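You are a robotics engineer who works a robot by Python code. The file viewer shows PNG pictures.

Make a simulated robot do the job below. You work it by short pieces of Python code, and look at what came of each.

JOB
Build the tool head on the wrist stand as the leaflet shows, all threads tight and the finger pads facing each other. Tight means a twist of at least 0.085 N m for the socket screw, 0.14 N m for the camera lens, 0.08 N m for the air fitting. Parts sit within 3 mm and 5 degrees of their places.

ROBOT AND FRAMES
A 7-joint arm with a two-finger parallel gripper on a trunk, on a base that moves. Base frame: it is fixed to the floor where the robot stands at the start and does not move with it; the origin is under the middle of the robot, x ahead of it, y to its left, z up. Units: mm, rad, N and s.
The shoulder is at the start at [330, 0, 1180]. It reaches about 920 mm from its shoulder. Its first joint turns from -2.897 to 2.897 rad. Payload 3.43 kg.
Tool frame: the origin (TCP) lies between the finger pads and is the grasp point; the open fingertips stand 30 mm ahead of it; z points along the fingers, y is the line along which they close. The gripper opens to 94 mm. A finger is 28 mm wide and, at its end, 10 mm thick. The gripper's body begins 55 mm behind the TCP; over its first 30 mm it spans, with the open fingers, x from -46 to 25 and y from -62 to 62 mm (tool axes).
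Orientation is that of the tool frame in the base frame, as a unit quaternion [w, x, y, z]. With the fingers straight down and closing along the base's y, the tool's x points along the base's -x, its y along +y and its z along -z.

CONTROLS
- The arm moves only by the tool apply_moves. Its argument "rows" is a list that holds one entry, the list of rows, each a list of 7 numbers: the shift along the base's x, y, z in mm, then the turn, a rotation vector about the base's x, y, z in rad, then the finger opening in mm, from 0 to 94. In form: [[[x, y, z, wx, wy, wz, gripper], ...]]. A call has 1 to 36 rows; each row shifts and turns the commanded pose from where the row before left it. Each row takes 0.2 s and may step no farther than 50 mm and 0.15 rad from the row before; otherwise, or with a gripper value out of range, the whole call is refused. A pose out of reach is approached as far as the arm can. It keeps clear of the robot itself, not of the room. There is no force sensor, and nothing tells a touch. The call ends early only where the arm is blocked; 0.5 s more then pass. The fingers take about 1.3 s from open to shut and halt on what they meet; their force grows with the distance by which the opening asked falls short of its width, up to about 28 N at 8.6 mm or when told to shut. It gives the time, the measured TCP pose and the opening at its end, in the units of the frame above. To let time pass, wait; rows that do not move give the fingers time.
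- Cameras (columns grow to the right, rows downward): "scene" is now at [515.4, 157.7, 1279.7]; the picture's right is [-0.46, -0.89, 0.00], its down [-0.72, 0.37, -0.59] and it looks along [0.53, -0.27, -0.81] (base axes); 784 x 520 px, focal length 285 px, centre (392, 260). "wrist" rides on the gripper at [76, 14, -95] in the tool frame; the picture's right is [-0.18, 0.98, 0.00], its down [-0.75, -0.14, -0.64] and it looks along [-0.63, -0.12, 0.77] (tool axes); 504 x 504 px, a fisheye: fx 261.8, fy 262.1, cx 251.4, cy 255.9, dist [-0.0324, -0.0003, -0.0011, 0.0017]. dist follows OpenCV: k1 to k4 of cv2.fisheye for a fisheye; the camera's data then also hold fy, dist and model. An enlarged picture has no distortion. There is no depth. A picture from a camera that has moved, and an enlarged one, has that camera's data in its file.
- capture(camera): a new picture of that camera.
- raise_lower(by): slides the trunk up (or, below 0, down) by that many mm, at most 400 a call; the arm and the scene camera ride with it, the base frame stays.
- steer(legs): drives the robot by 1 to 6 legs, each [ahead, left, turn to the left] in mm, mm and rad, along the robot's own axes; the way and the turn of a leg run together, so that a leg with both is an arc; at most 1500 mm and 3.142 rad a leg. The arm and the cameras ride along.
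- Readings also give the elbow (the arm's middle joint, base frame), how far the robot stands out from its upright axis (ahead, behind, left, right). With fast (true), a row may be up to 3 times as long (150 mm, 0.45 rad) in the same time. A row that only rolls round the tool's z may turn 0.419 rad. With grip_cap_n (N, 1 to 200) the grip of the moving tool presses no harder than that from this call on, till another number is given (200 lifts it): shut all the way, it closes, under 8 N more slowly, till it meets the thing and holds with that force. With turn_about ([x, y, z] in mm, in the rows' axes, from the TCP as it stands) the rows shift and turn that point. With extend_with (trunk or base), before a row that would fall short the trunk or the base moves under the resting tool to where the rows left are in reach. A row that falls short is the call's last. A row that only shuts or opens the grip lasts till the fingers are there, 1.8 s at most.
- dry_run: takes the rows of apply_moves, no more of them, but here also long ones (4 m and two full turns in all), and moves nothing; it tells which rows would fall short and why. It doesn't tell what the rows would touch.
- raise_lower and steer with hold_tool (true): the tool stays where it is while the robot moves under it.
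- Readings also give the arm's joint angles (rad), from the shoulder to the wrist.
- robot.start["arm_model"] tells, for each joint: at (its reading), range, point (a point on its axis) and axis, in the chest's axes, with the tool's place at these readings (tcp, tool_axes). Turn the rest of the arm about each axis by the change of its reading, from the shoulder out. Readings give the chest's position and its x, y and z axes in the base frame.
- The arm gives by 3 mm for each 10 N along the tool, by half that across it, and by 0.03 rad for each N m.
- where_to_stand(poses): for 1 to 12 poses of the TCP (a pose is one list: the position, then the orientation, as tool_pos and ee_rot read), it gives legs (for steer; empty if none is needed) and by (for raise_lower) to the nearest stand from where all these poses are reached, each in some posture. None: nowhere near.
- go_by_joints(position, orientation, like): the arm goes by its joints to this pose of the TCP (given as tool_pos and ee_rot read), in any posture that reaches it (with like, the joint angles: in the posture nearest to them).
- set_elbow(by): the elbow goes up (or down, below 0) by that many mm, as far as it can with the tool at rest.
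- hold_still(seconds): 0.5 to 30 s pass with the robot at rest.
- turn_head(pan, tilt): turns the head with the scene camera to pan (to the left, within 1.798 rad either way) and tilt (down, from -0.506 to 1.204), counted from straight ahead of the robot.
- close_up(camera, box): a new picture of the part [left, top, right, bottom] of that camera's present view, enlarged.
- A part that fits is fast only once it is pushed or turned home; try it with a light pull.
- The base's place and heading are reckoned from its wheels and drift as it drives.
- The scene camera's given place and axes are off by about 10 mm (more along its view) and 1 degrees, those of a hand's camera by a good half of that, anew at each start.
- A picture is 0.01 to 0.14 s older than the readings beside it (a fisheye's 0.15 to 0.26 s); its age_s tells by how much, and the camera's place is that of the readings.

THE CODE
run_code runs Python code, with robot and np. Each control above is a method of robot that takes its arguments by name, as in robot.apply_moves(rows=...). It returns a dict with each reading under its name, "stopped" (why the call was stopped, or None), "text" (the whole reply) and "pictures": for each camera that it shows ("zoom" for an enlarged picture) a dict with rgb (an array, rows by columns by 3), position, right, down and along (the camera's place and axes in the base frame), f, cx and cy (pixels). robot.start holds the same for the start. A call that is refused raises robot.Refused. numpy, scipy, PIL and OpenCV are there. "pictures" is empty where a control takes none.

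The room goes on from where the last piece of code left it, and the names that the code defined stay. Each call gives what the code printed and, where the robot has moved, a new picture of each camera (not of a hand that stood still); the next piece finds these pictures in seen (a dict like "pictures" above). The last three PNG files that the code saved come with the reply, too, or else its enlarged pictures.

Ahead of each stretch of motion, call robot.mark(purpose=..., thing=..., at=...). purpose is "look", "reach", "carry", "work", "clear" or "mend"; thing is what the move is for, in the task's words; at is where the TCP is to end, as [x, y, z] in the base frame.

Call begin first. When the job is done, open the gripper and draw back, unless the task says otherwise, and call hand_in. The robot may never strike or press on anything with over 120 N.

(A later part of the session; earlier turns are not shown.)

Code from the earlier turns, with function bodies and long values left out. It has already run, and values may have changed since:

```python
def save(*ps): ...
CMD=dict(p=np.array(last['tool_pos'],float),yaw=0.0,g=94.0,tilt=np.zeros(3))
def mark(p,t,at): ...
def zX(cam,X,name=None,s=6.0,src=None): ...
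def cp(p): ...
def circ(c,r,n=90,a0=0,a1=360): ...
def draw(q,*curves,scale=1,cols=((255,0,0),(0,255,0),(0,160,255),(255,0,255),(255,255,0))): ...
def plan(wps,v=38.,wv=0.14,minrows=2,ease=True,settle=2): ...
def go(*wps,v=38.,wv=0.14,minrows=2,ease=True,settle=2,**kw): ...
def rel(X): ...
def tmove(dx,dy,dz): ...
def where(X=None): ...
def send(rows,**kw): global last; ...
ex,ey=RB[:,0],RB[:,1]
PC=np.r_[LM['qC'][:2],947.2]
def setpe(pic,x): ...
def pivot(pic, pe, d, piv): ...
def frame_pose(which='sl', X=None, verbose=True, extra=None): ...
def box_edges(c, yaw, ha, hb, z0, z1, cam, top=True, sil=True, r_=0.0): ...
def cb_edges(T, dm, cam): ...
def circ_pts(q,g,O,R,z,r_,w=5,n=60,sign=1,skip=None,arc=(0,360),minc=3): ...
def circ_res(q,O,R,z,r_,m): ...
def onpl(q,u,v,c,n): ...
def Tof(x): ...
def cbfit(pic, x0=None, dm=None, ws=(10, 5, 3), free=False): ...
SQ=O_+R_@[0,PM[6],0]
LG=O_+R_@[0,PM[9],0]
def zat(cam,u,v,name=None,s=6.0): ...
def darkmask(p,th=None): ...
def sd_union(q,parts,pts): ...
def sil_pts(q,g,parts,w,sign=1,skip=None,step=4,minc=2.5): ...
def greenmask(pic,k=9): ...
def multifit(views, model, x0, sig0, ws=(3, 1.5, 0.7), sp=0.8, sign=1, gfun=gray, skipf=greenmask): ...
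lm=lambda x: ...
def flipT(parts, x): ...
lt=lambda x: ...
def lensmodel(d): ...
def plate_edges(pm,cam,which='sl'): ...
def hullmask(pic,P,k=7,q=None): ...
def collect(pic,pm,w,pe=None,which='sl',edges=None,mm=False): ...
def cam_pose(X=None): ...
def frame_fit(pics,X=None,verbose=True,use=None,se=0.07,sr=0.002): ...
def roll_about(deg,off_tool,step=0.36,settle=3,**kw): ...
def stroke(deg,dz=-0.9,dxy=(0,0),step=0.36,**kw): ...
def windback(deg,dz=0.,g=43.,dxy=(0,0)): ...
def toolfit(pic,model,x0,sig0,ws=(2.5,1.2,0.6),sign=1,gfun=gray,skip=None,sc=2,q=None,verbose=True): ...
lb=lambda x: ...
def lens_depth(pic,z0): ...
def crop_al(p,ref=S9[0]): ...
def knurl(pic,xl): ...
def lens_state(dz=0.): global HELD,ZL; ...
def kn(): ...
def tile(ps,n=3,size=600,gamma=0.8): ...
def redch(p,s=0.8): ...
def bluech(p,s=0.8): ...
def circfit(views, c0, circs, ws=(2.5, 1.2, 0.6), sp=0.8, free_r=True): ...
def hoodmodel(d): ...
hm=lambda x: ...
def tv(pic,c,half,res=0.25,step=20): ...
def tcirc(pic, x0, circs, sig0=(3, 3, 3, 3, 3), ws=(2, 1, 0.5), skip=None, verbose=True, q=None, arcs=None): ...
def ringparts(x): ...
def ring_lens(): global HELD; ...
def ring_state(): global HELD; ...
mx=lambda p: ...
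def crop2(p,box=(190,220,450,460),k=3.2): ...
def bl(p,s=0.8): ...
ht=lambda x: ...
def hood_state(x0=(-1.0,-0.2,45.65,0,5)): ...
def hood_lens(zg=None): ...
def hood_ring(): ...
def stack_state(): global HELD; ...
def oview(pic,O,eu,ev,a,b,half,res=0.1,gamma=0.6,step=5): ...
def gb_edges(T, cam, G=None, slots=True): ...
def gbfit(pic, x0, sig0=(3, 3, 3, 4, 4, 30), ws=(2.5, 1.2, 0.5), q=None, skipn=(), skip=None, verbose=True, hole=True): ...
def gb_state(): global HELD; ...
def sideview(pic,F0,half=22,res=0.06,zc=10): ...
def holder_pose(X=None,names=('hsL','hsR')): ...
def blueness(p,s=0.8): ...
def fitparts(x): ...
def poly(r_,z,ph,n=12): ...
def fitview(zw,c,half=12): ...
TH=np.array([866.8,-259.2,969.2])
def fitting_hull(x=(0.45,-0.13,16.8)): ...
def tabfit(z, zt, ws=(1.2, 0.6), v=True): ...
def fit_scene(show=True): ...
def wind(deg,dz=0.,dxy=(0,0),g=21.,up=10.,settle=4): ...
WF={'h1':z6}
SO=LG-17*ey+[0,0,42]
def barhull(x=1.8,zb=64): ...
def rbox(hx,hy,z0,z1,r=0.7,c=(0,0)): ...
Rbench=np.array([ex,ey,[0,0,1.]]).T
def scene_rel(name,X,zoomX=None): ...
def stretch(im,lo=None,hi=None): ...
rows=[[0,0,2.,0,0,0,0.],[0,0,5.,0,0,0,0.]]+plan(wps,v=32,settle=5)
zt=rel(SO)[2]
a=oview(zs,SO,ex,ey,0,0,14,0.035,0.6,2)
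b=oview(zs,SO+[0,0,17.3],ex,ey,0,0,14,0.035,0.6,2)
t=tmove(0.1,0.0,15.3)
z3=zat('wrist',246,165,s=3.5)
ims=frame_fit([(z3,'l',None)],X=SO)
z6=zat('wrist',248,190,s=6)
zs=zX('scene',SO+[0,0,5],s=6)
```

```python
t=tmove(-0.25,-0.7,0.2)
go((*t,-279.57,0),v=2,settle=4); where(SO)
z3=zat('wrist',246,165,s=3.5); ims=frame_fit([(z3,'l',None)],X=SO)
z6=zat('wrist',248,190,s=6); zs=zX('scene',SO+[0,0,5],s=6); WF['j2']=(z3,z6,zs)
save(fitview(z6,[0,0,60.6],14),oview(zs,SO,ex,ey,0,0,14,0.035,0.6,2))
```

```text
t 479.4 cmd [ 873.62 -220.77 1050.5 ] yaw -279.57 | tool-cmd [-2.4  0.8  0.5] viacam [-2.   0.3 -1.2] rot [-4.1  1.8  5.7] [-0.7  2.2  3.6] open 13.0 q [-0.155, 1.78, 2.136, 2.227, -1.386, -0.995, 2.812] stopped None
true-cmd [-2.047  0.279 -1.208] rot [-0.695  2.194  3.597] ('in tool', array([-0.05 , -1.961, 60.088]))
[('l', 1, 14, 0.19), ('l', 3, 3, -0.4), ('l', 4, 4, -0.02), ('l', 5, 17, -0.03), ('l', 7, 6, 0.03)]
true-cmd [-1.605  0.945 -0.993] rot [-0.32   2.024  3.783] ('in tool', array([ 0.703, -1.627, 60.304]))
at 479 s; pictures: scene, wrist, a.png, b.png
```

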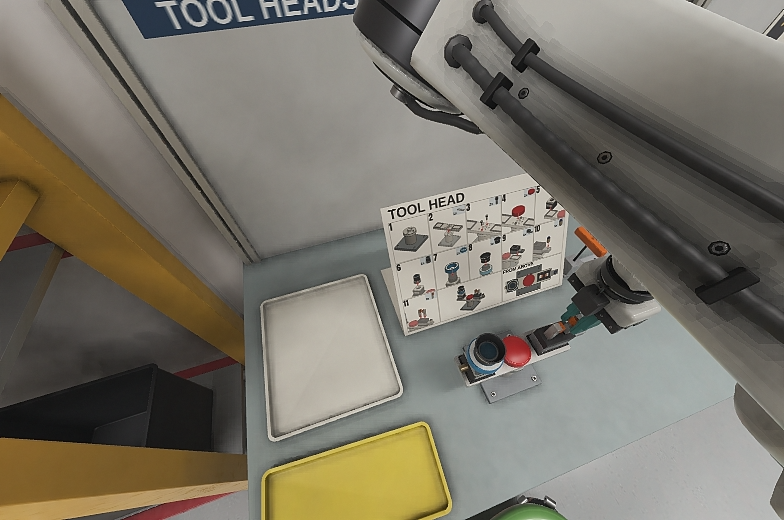

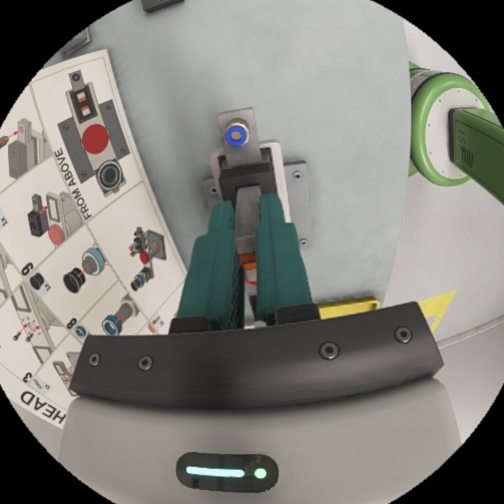

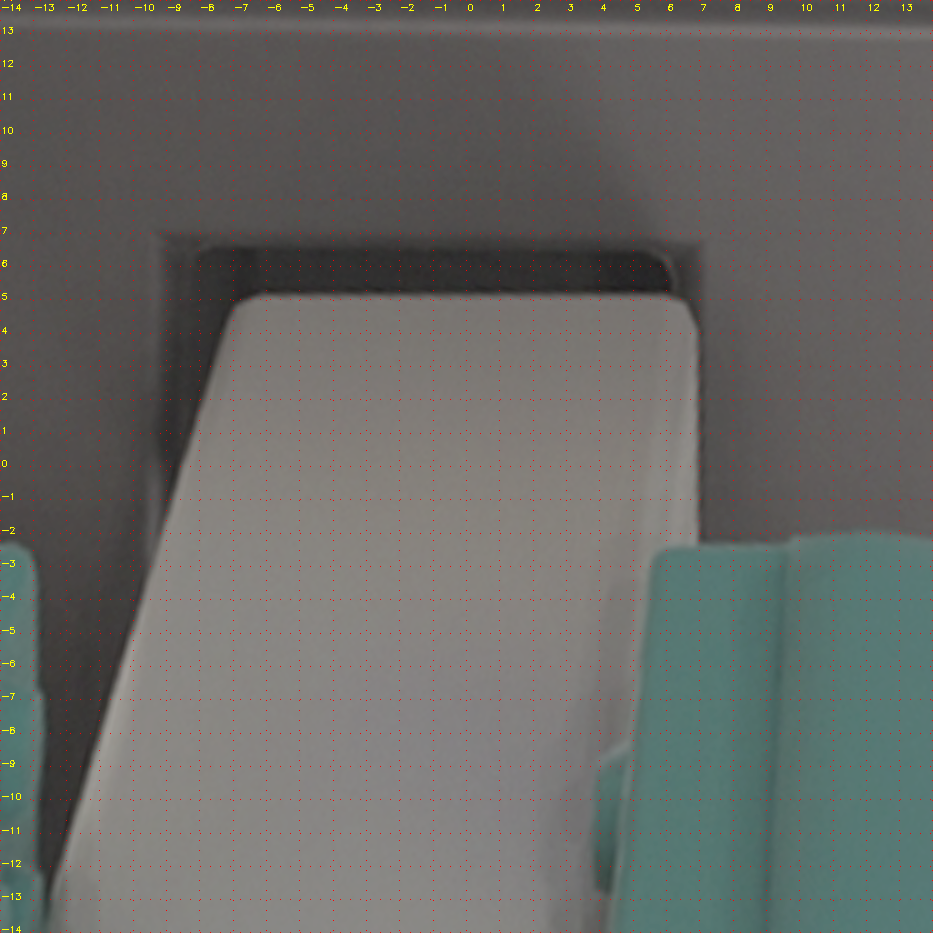

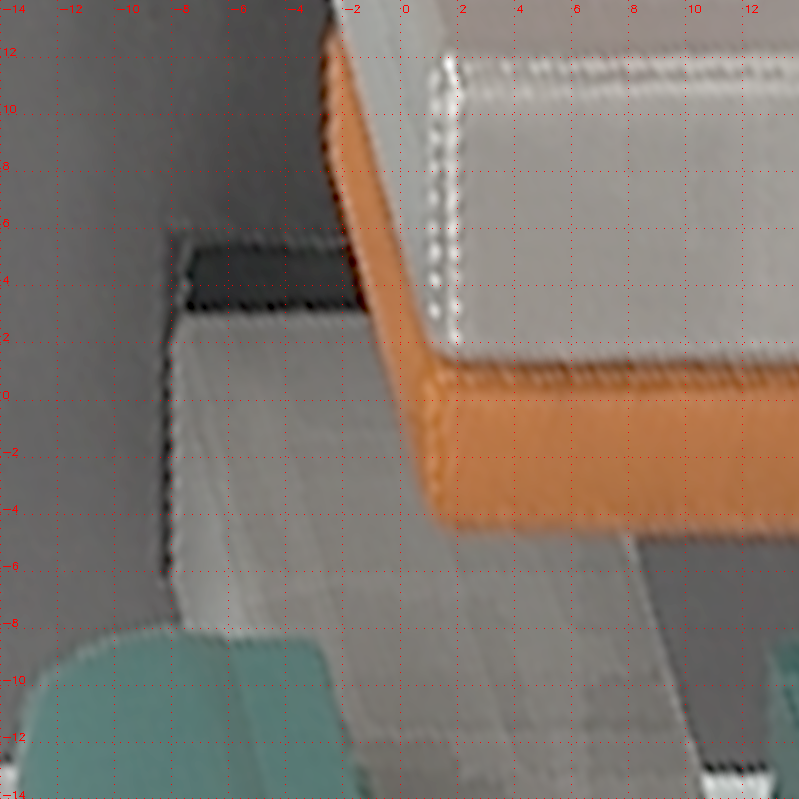

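```python
t=tmove(0,-0.15,3.6)
go((*t,-279.57,0),v=1.2,settle=3); where(SO)
z3=zat('wrist',246,165,s=3.5); ims=frame_fit([(z3,'l',None)],X=SO)
z6=zat('wrist',248,190,s=6); zs=zX('scene',SO+[0,0,5],s=6)
save(fitview(z6,[0,0,rel(SO)[2]+0.3],14),oview(zs,SO,ex,ey,0,0,14,0.035,0.6,2))
```

```text
t 481.3 cmd [ 873.76 -220.79 1046.9 ] yaw -279.57 | tool-cmd [-0.3  1.   0.3] viacam [-0.6  1.9  1.4] rot [-4.1  1.8  5.7] [ 0.4 -0.5  1.6] open 13.0 q [-0.155, 1.775, 2.142, 2.22, -1.381, -0.993, 2.817] stopped None
true-cmd [-0.599  1.852  1.438] rot [ 0.353 -0.474  1.632] ('in tool', array([ 1.824, -0.494, 59.138]))
[('l', 1, 13, -0.1), ('l', 4, 4, 0.1), ('l', 5, 17, 0.03), ('l', 7, 6, 0.01)]
true-cmd [-0.513  0.58   0.22 ] rot [-0.483 -0.496  1.18 ] ('in tool', array([ 0.535, -0.191, 57.92 ]))
at 481 s; pictures: scene, wrist, a.png, b.png
```

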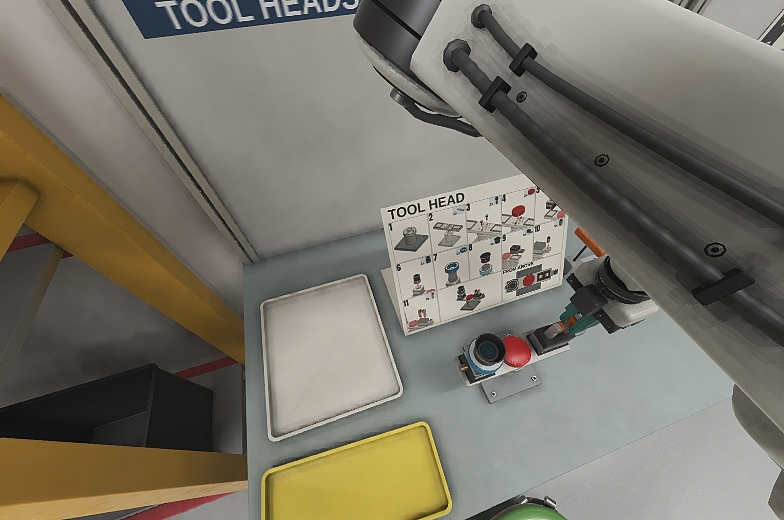

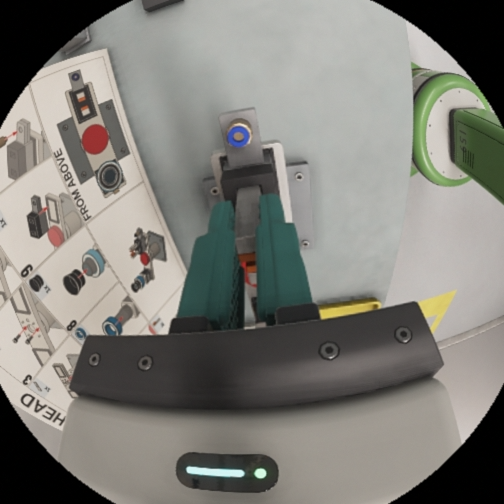

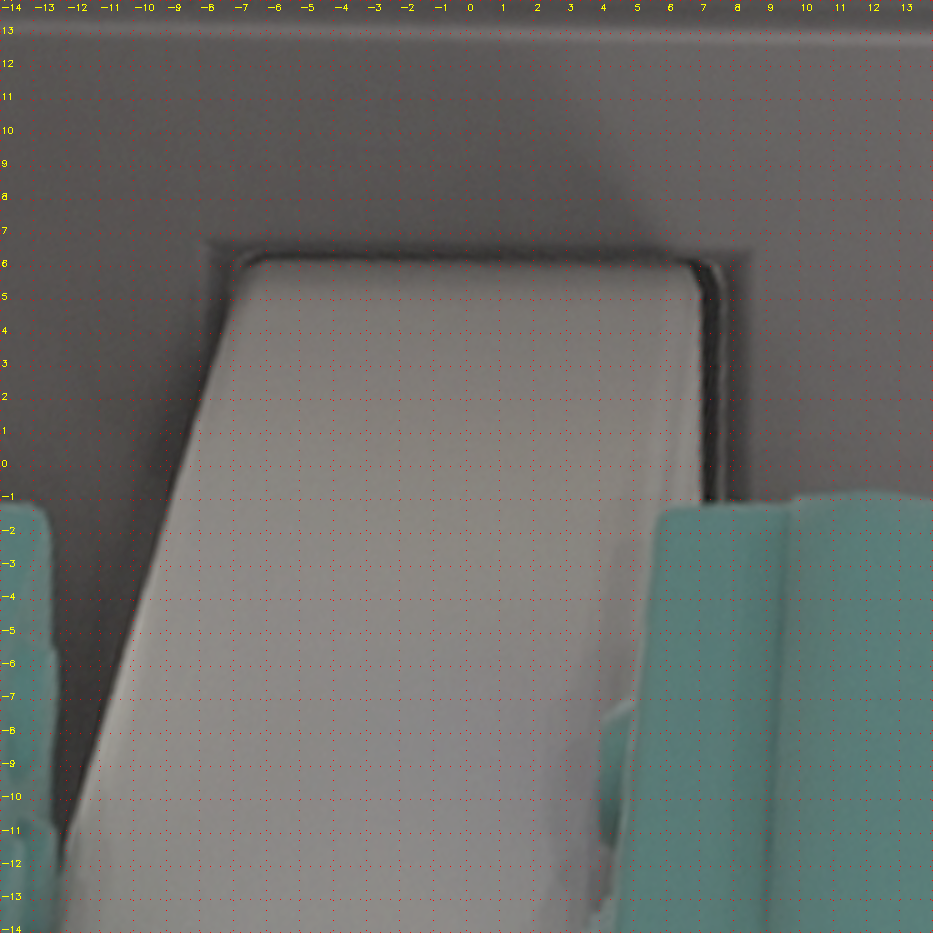

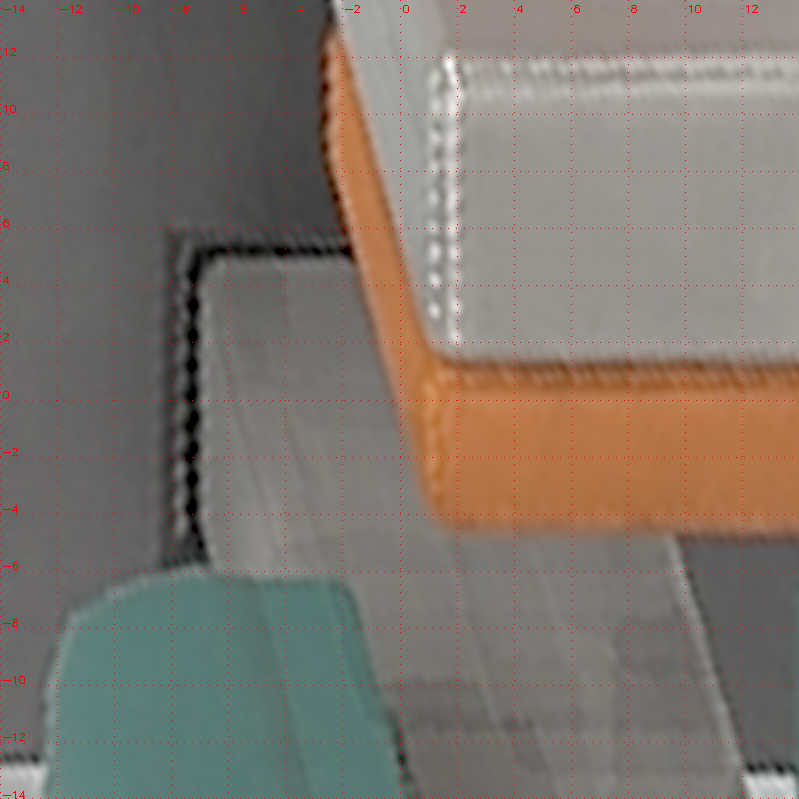

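```python
def seatview(tag):
    z3=zat('wrist',246,165,s=3.5); frame_fit([(z3,'l',None)],X=SO)
    z6=zat('wrist',248,205,s=5); zs=zX('scene',SO+[0,0,15],s=6); zt=zat('wrist',248,240,s=6); WF[tag]=(z3,z6,zs,zt)
    return fitview(z6,[0,0,46],14),fitview(zt,[0,0,8.2],14),zs
t=tmove(-0.2,0.3,0)
go((t[0],t[1],1034.0,-279.57,0),v=3,settle=3); where(SO)
a,at,as_=seatview('k2')
mark('work','finger',(873.5,-220.3,1035))
go((t[0],t[1],1026.3,-279.57,0),v=2,settle=3); where(SO)
b,bt,bs=seatview('l2')
save(np.hstack([a[:500],b[:500]]),np.hstack([at[200:900],bt[200:900]]),np.vstack([as_,bs]))
```

```text
t 483.4 cmd [ 873.5  -220.55 1034.  ] yaw -279.57 | tool-cmd [-1.6  0.9  0.7] viacam [-0.9  1.8  1.1] rot [-4.1  1.8  5.7] [-0.7 -1.2  1.6] open 13.0 q [-0.147, 1.747, 2.162, 2.208, -1.347, -0.991, 2.803] stopped None
true-cmd [-0.863  1.805  1.082] rot [-0.687 -1.211  1.589] ('in tool', array([ 1.887, -1.011, 45.885]))
[('l', 1, 9, -0.04), ('l', 4, 3, 0.02), ('l', 5, 14, 0.02), ('l', 7, 6, 0.02)]
true-cmd [-0.727  0.987  0.646] rot [-1.135 -1.257  1.446] ('in tool', array([ 1.083, -0.737, 45.448]))
t 485.3 cmd [ 873.5  -220.55 1026.3 ] yaw -279.57 | tool-cmd [-2.   0.9  8.1] viacam [-0.2  1.   8.1] rot [-0.2 -2.8  1.3] [-0.9 -7.1  1.3] open 13.0 q [-0.145, 1.745, 2.161, 2.208, -1.34, -0.995, 2.798] stopped None
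true-cmd [-0.181  0.979  8.128] rot [-0.882 -7.129  1.303] ('in tool', array([ 1.221,  0.063, 45.228]))
[('l', 1, 10, 0.05), ('l', 4, 3, -0.0), ('l', 5, 14, 0.0), ('l', 7, 6, 0.01)]
true-cmd [-1.243  0.871  8.045] rot [-0.938 -6.606  1.559] ('in tool', array([ 0.933, -0.991, 45.152]))
Traceback (most recent call last):
  File "code260", line 11, in <module>
    save(np.hstack([a[:500],b[:500]]),np.hstack([at[200:900],bt[200:900]]),np.vstack([as_,bs]))
    ~~~~^^^^^^^^^^^^^^^^^^^^^^^^^^^^^^^^^^^^^^^^^^^^^^^^^^^^^^^^^^^^^^^^^^^^^^^^^^^^^^^^^^^^^^^
  File "code11", line 11, in save
    Image.fromarray(p['rgb'] if isinstance(p,dict) else p).save(n+'.png')
    ~~~~~~~~~~~~~~~^^^^^^^^^^^^^^^^^^^^^^^^^^^^^^^^^^^^^^^
TypeError: Cannot handle this data type: (1, 1), |O
at 485 s; pictures: scene, wrist, a.png, b.png
```

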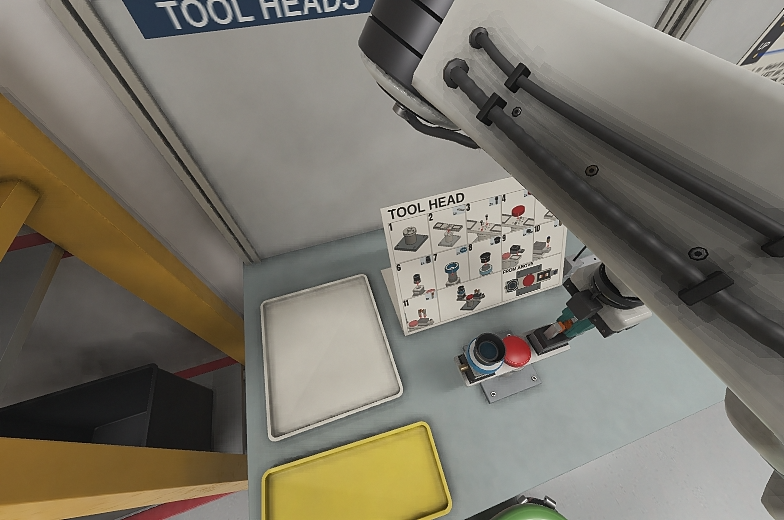

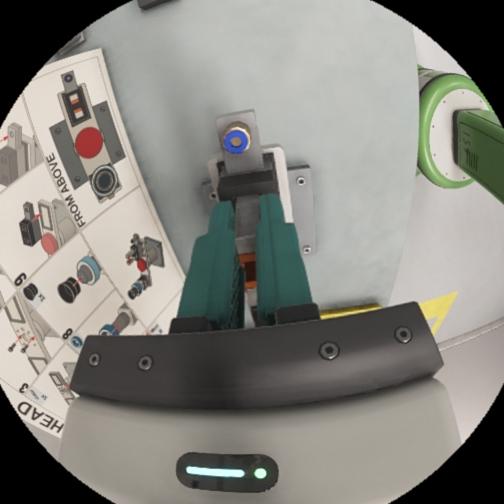

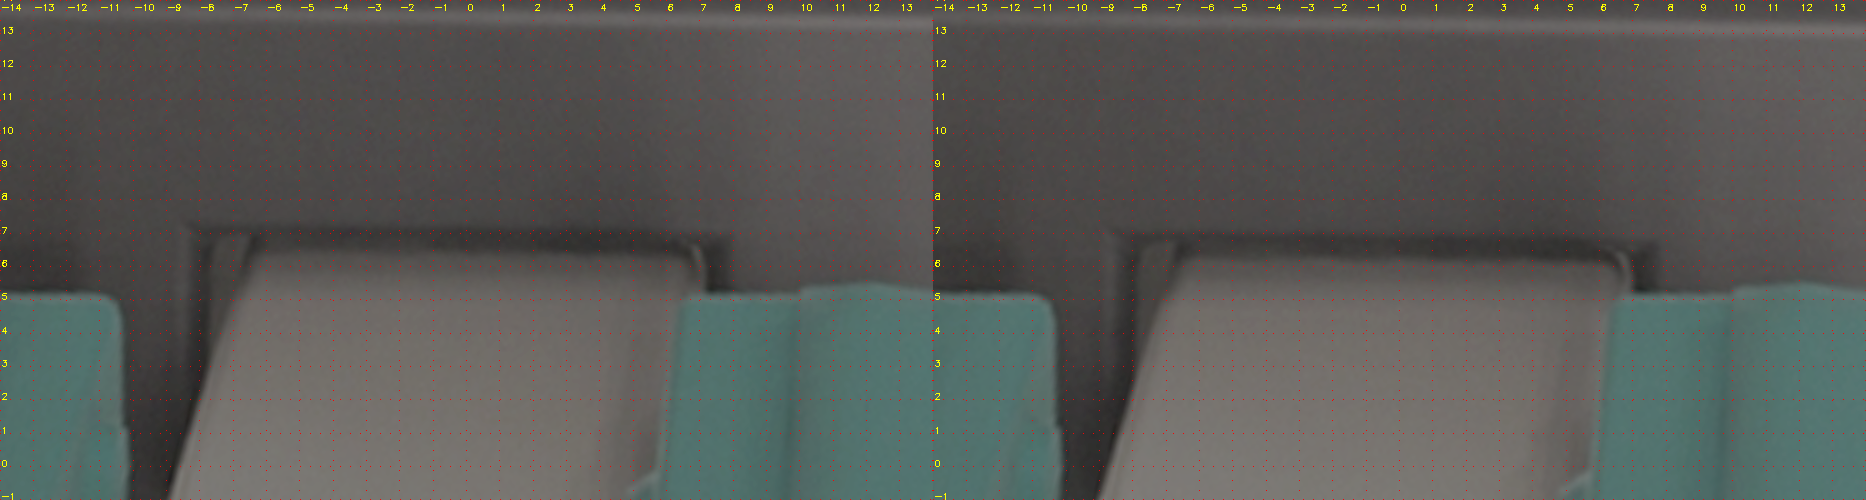

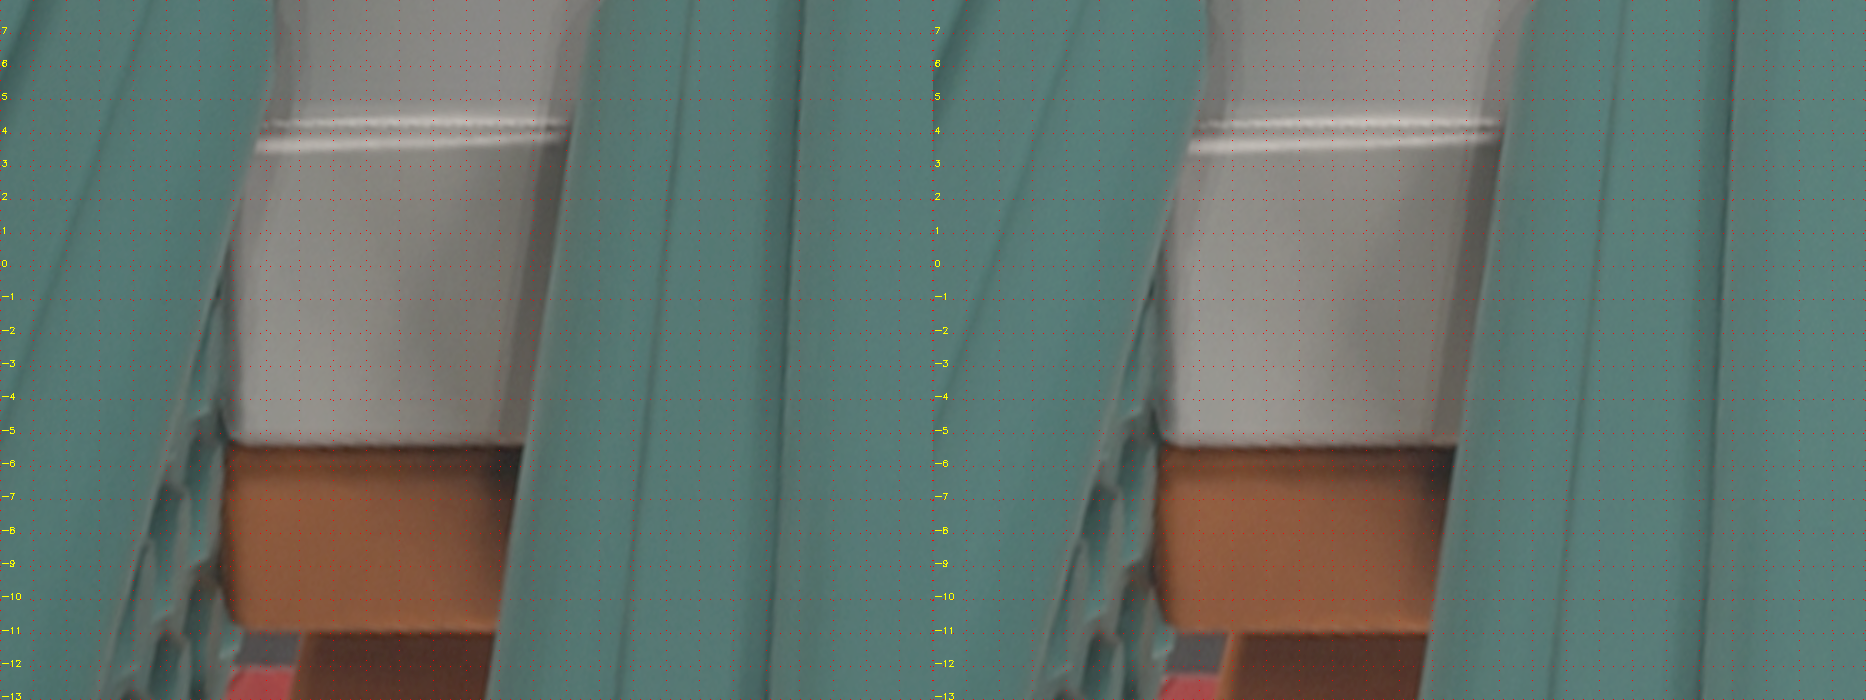

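```python
p0=CMD['p'].copy(); CMD['p']=p0+[0,0,7.2+5]
wps=[(p0[0],p0[1],1072,-279.57,28),(862,-255,1110,-265,28),(835,-335,1135,-235,28)]
rows=[[0,0,3.6,0,0,0,0.],[0,0,3.6,0,0,0,0.],[0,0,0,0,0,0,0.],[0,0,0,0,0,0,28.],[0,0,5.,0,0,0,28.]]+plan(wps,v=30,settle=3); CMD['p']=p0
txt=robot.dry_run(rows=[rows])['text']; print(txt); print(np.round(np.cumsum(np.array(rows)[:,[0,1,2,5]],0)+[*p0,CMD['yaw']],2)[:14])
if 'every row is in reach' in txt:
    mark('clear','finger',(835,-335,1135))
    send(rows)
    zs=zX('scene',PC+[0,-20,40],s=5); z2=zX('scene',LG+[0,-15,45],s=6)
    save(zs,z2)
```

```text
every row is in reach
[[ 873.5  -220.55 1029.9    -4.88]
 [ 873.5  -220.55 1033.5    -4.88]
 [ 873.5  -220.55 1033.5    -4.88]
 [ 873.5  -220.55 1033.5    -4.88]
 [ 873.5  -220.55 1038.5    -4.88]
 [ 873.5  -220.55 1048.56   -4.88]
 [ 873.5  -220.55 1070.12   -4.88]
 [ 869.34 -233.03 1094.03   -4.79]
 [ 863.24 -251.29 1107.87   -4.65]
 [ 856.77 -270.57 1117.97   -4.52]
 [ 850.04 -290.55 1126.47   -4.38]
 [ 843.05 -311.27 1132.46   -4.25]
 [ 837.6  -327.33 1134.73   -4.15]
 [ 835.   -335.   1135.     -4.1 ]]
t 489.2 cmd [ 835. -335. 1135.] yaw -235.00 | tool-cmd [-1.8  1.7 -0.1] viacam [-1.1  0.5  0.4] rot [ 2.6 -3.6 -3.2] [ 5.6 -0.  -3.7] open 27.9 q [0.113, 1.874, 1.93, 2.079, -1.681, -1.121, 1.993] stopped None
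at 489 s; pictures: scene, wrist, a.png, b.png
```

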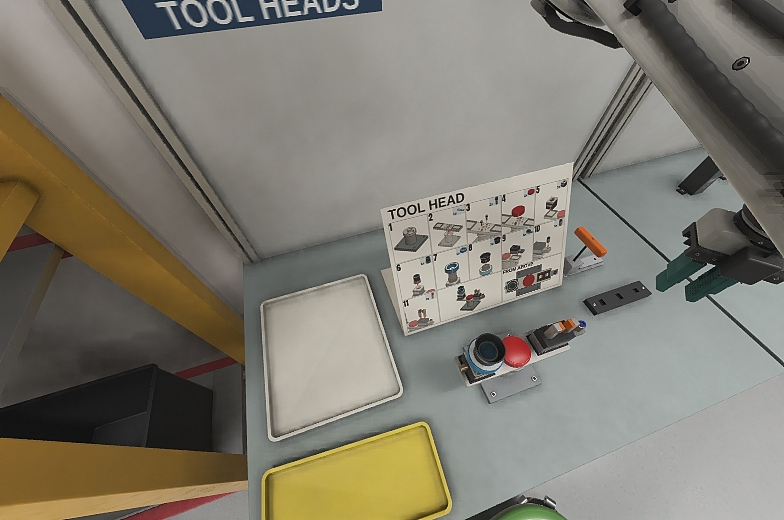

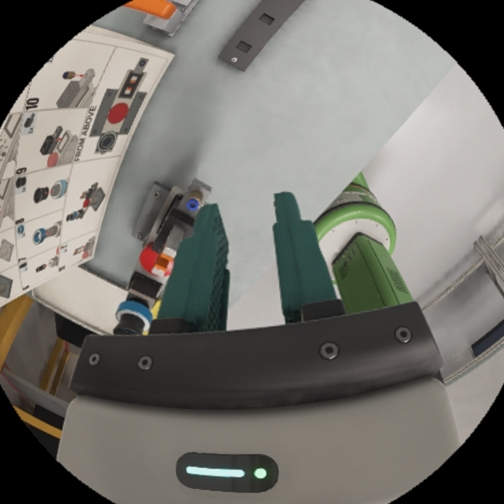

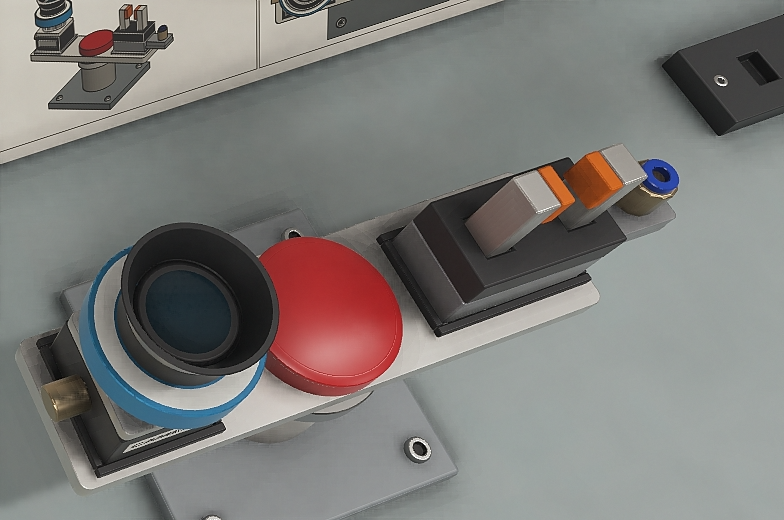

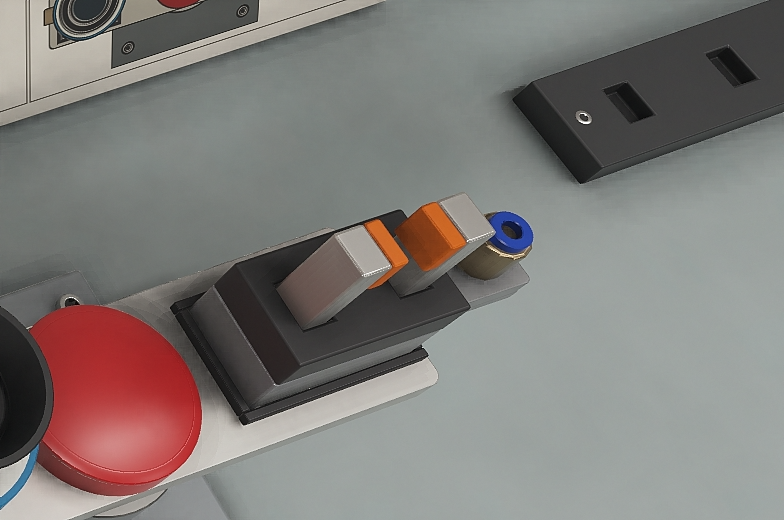

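```python
a=oview(z2,LG+[0,0,42+39.7],ex,ey,0,0,28,0.07,0.8,2)
a0=oview(z2,LG+[0,0,42],ex,ey,0,0,32,0.08,0.6,2)
z4=zX('scene',SQ+[0,0,55],s=6); q=cp(z4)
ov=draw(q,circ(SQ[:2].tolist()+[1047],24.4),circ(SQ[:2].tolist()+[1019],28.6),scale=1)
z5=zX('scene',TH+[0,0,10],s=6); q5=cp(z5)
ov5=draw(q5,circ(TH+[0,0,21.6],5.8),circ(TH,8.0),scale=1)
save(np.hstack([a[:800,:800],a0[:800,:800]]),np.vstack([ov,ov5]),tile([zX('scene',[1000,-444,940],s=5),zat('wrist',150,270,s=3)],2,700))
```

```text
Traceback (most recent call last):
  File "code262", line 7, in <module>
    save(np.hstack([a[:800,:800],a0[:800,:800]]),np.vstack([ov,ov5]),tile([zX('scene',[1000,-444,940],s=5),zat('wrist',150,270,s=3)],2,700))
         ~~~~~~~~~^^^^^^^^^^^^^^^^^^^^^^^^^^^^^^
ValueError: all the input array dimensions except for the concatenation axis must match exactly, but along dimension 0, the array at index 0 has size 799 and the array at index 1 has size 800
at 489 s; pictures: 1374_zoom.png, 1375_zoom.png
```

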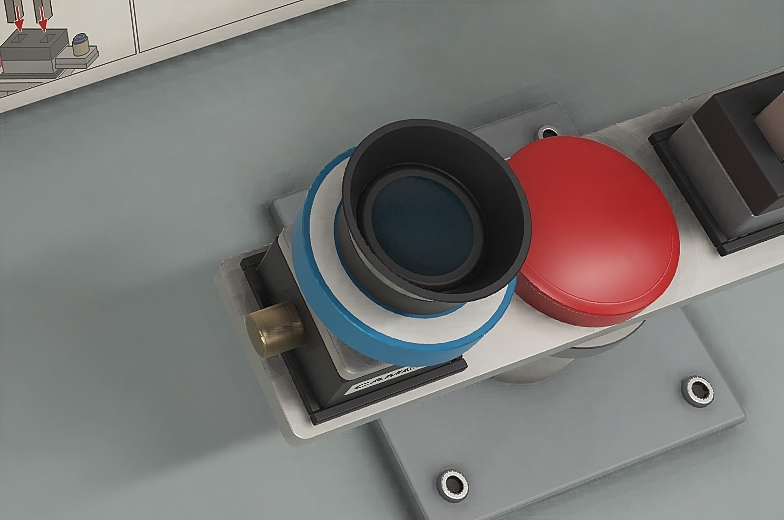

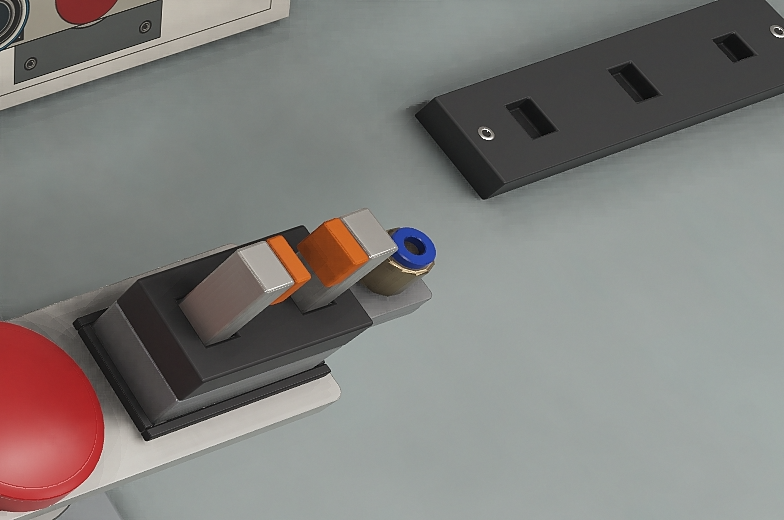

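```python
save(np.hstack([a[:799,:799],a0[:799,:799]]),np.vstack([ov,ov5]),tile([zX('scene',[1000,-444,940],s=5),zat('wrist',150,270,s=3)],2,700))
```

```text
at 489 s; pictures: a.png, b.png, c.png
```

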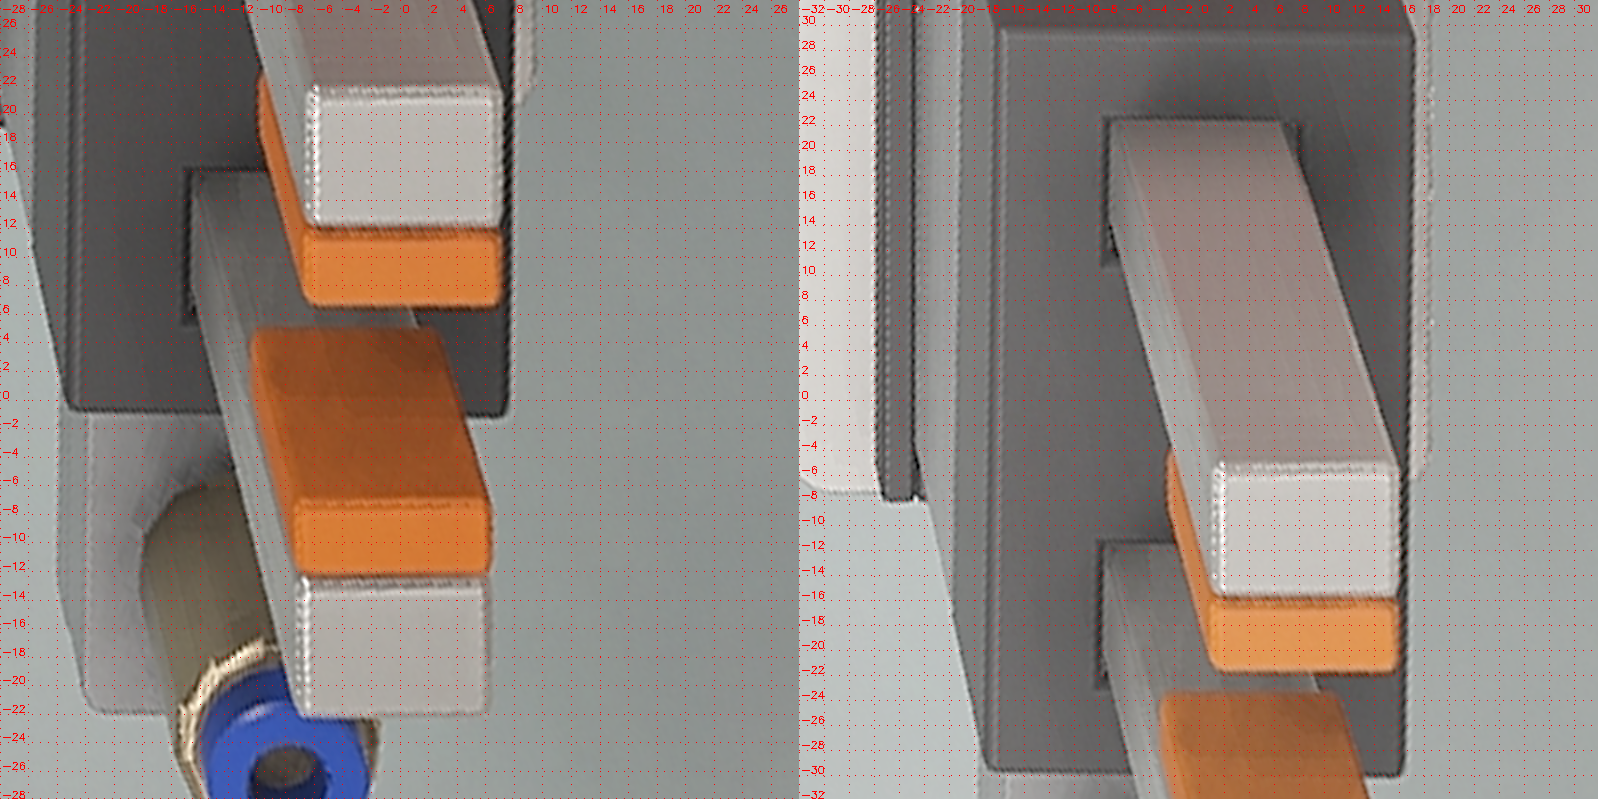

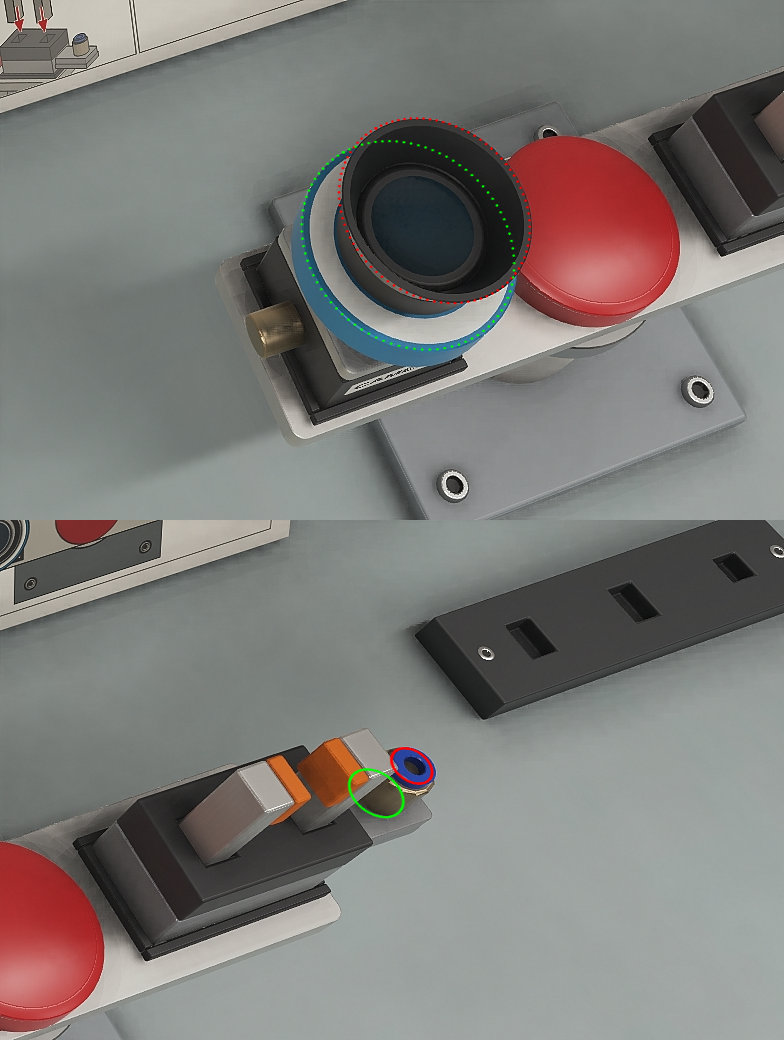

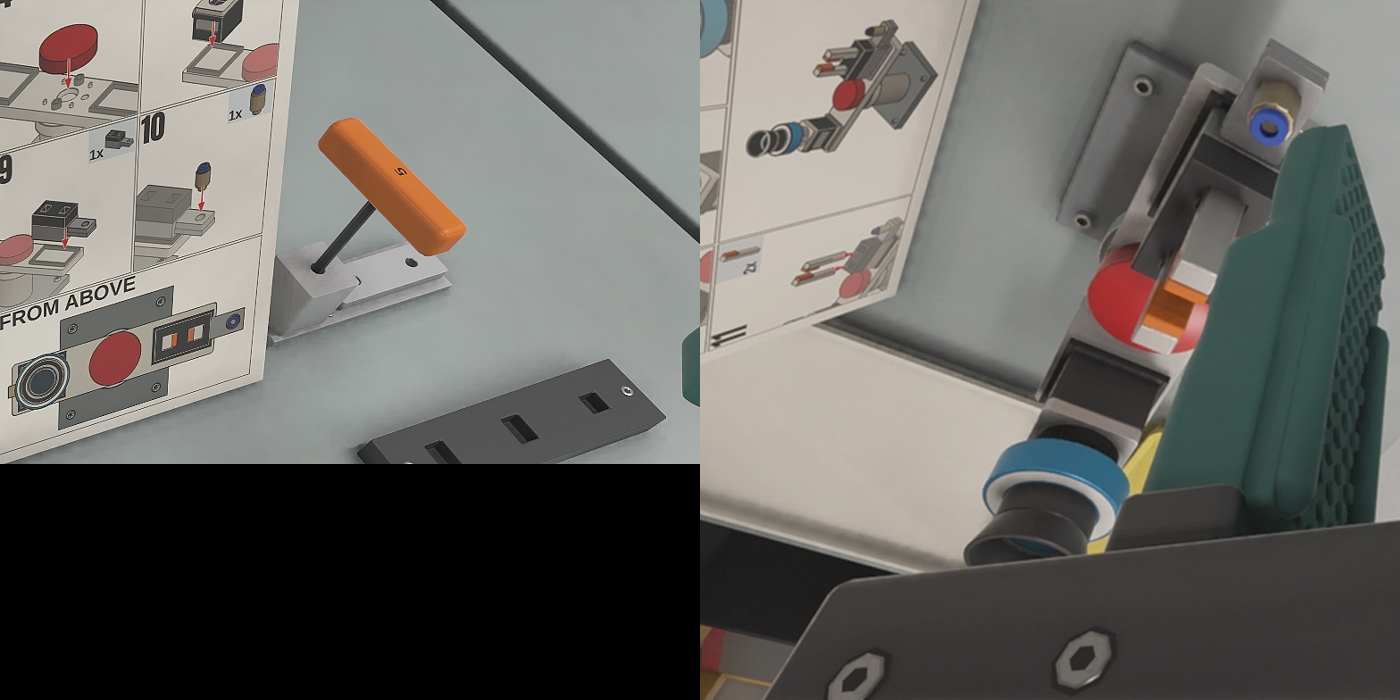

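Request:
hand_in()

```text
Handed in.
```

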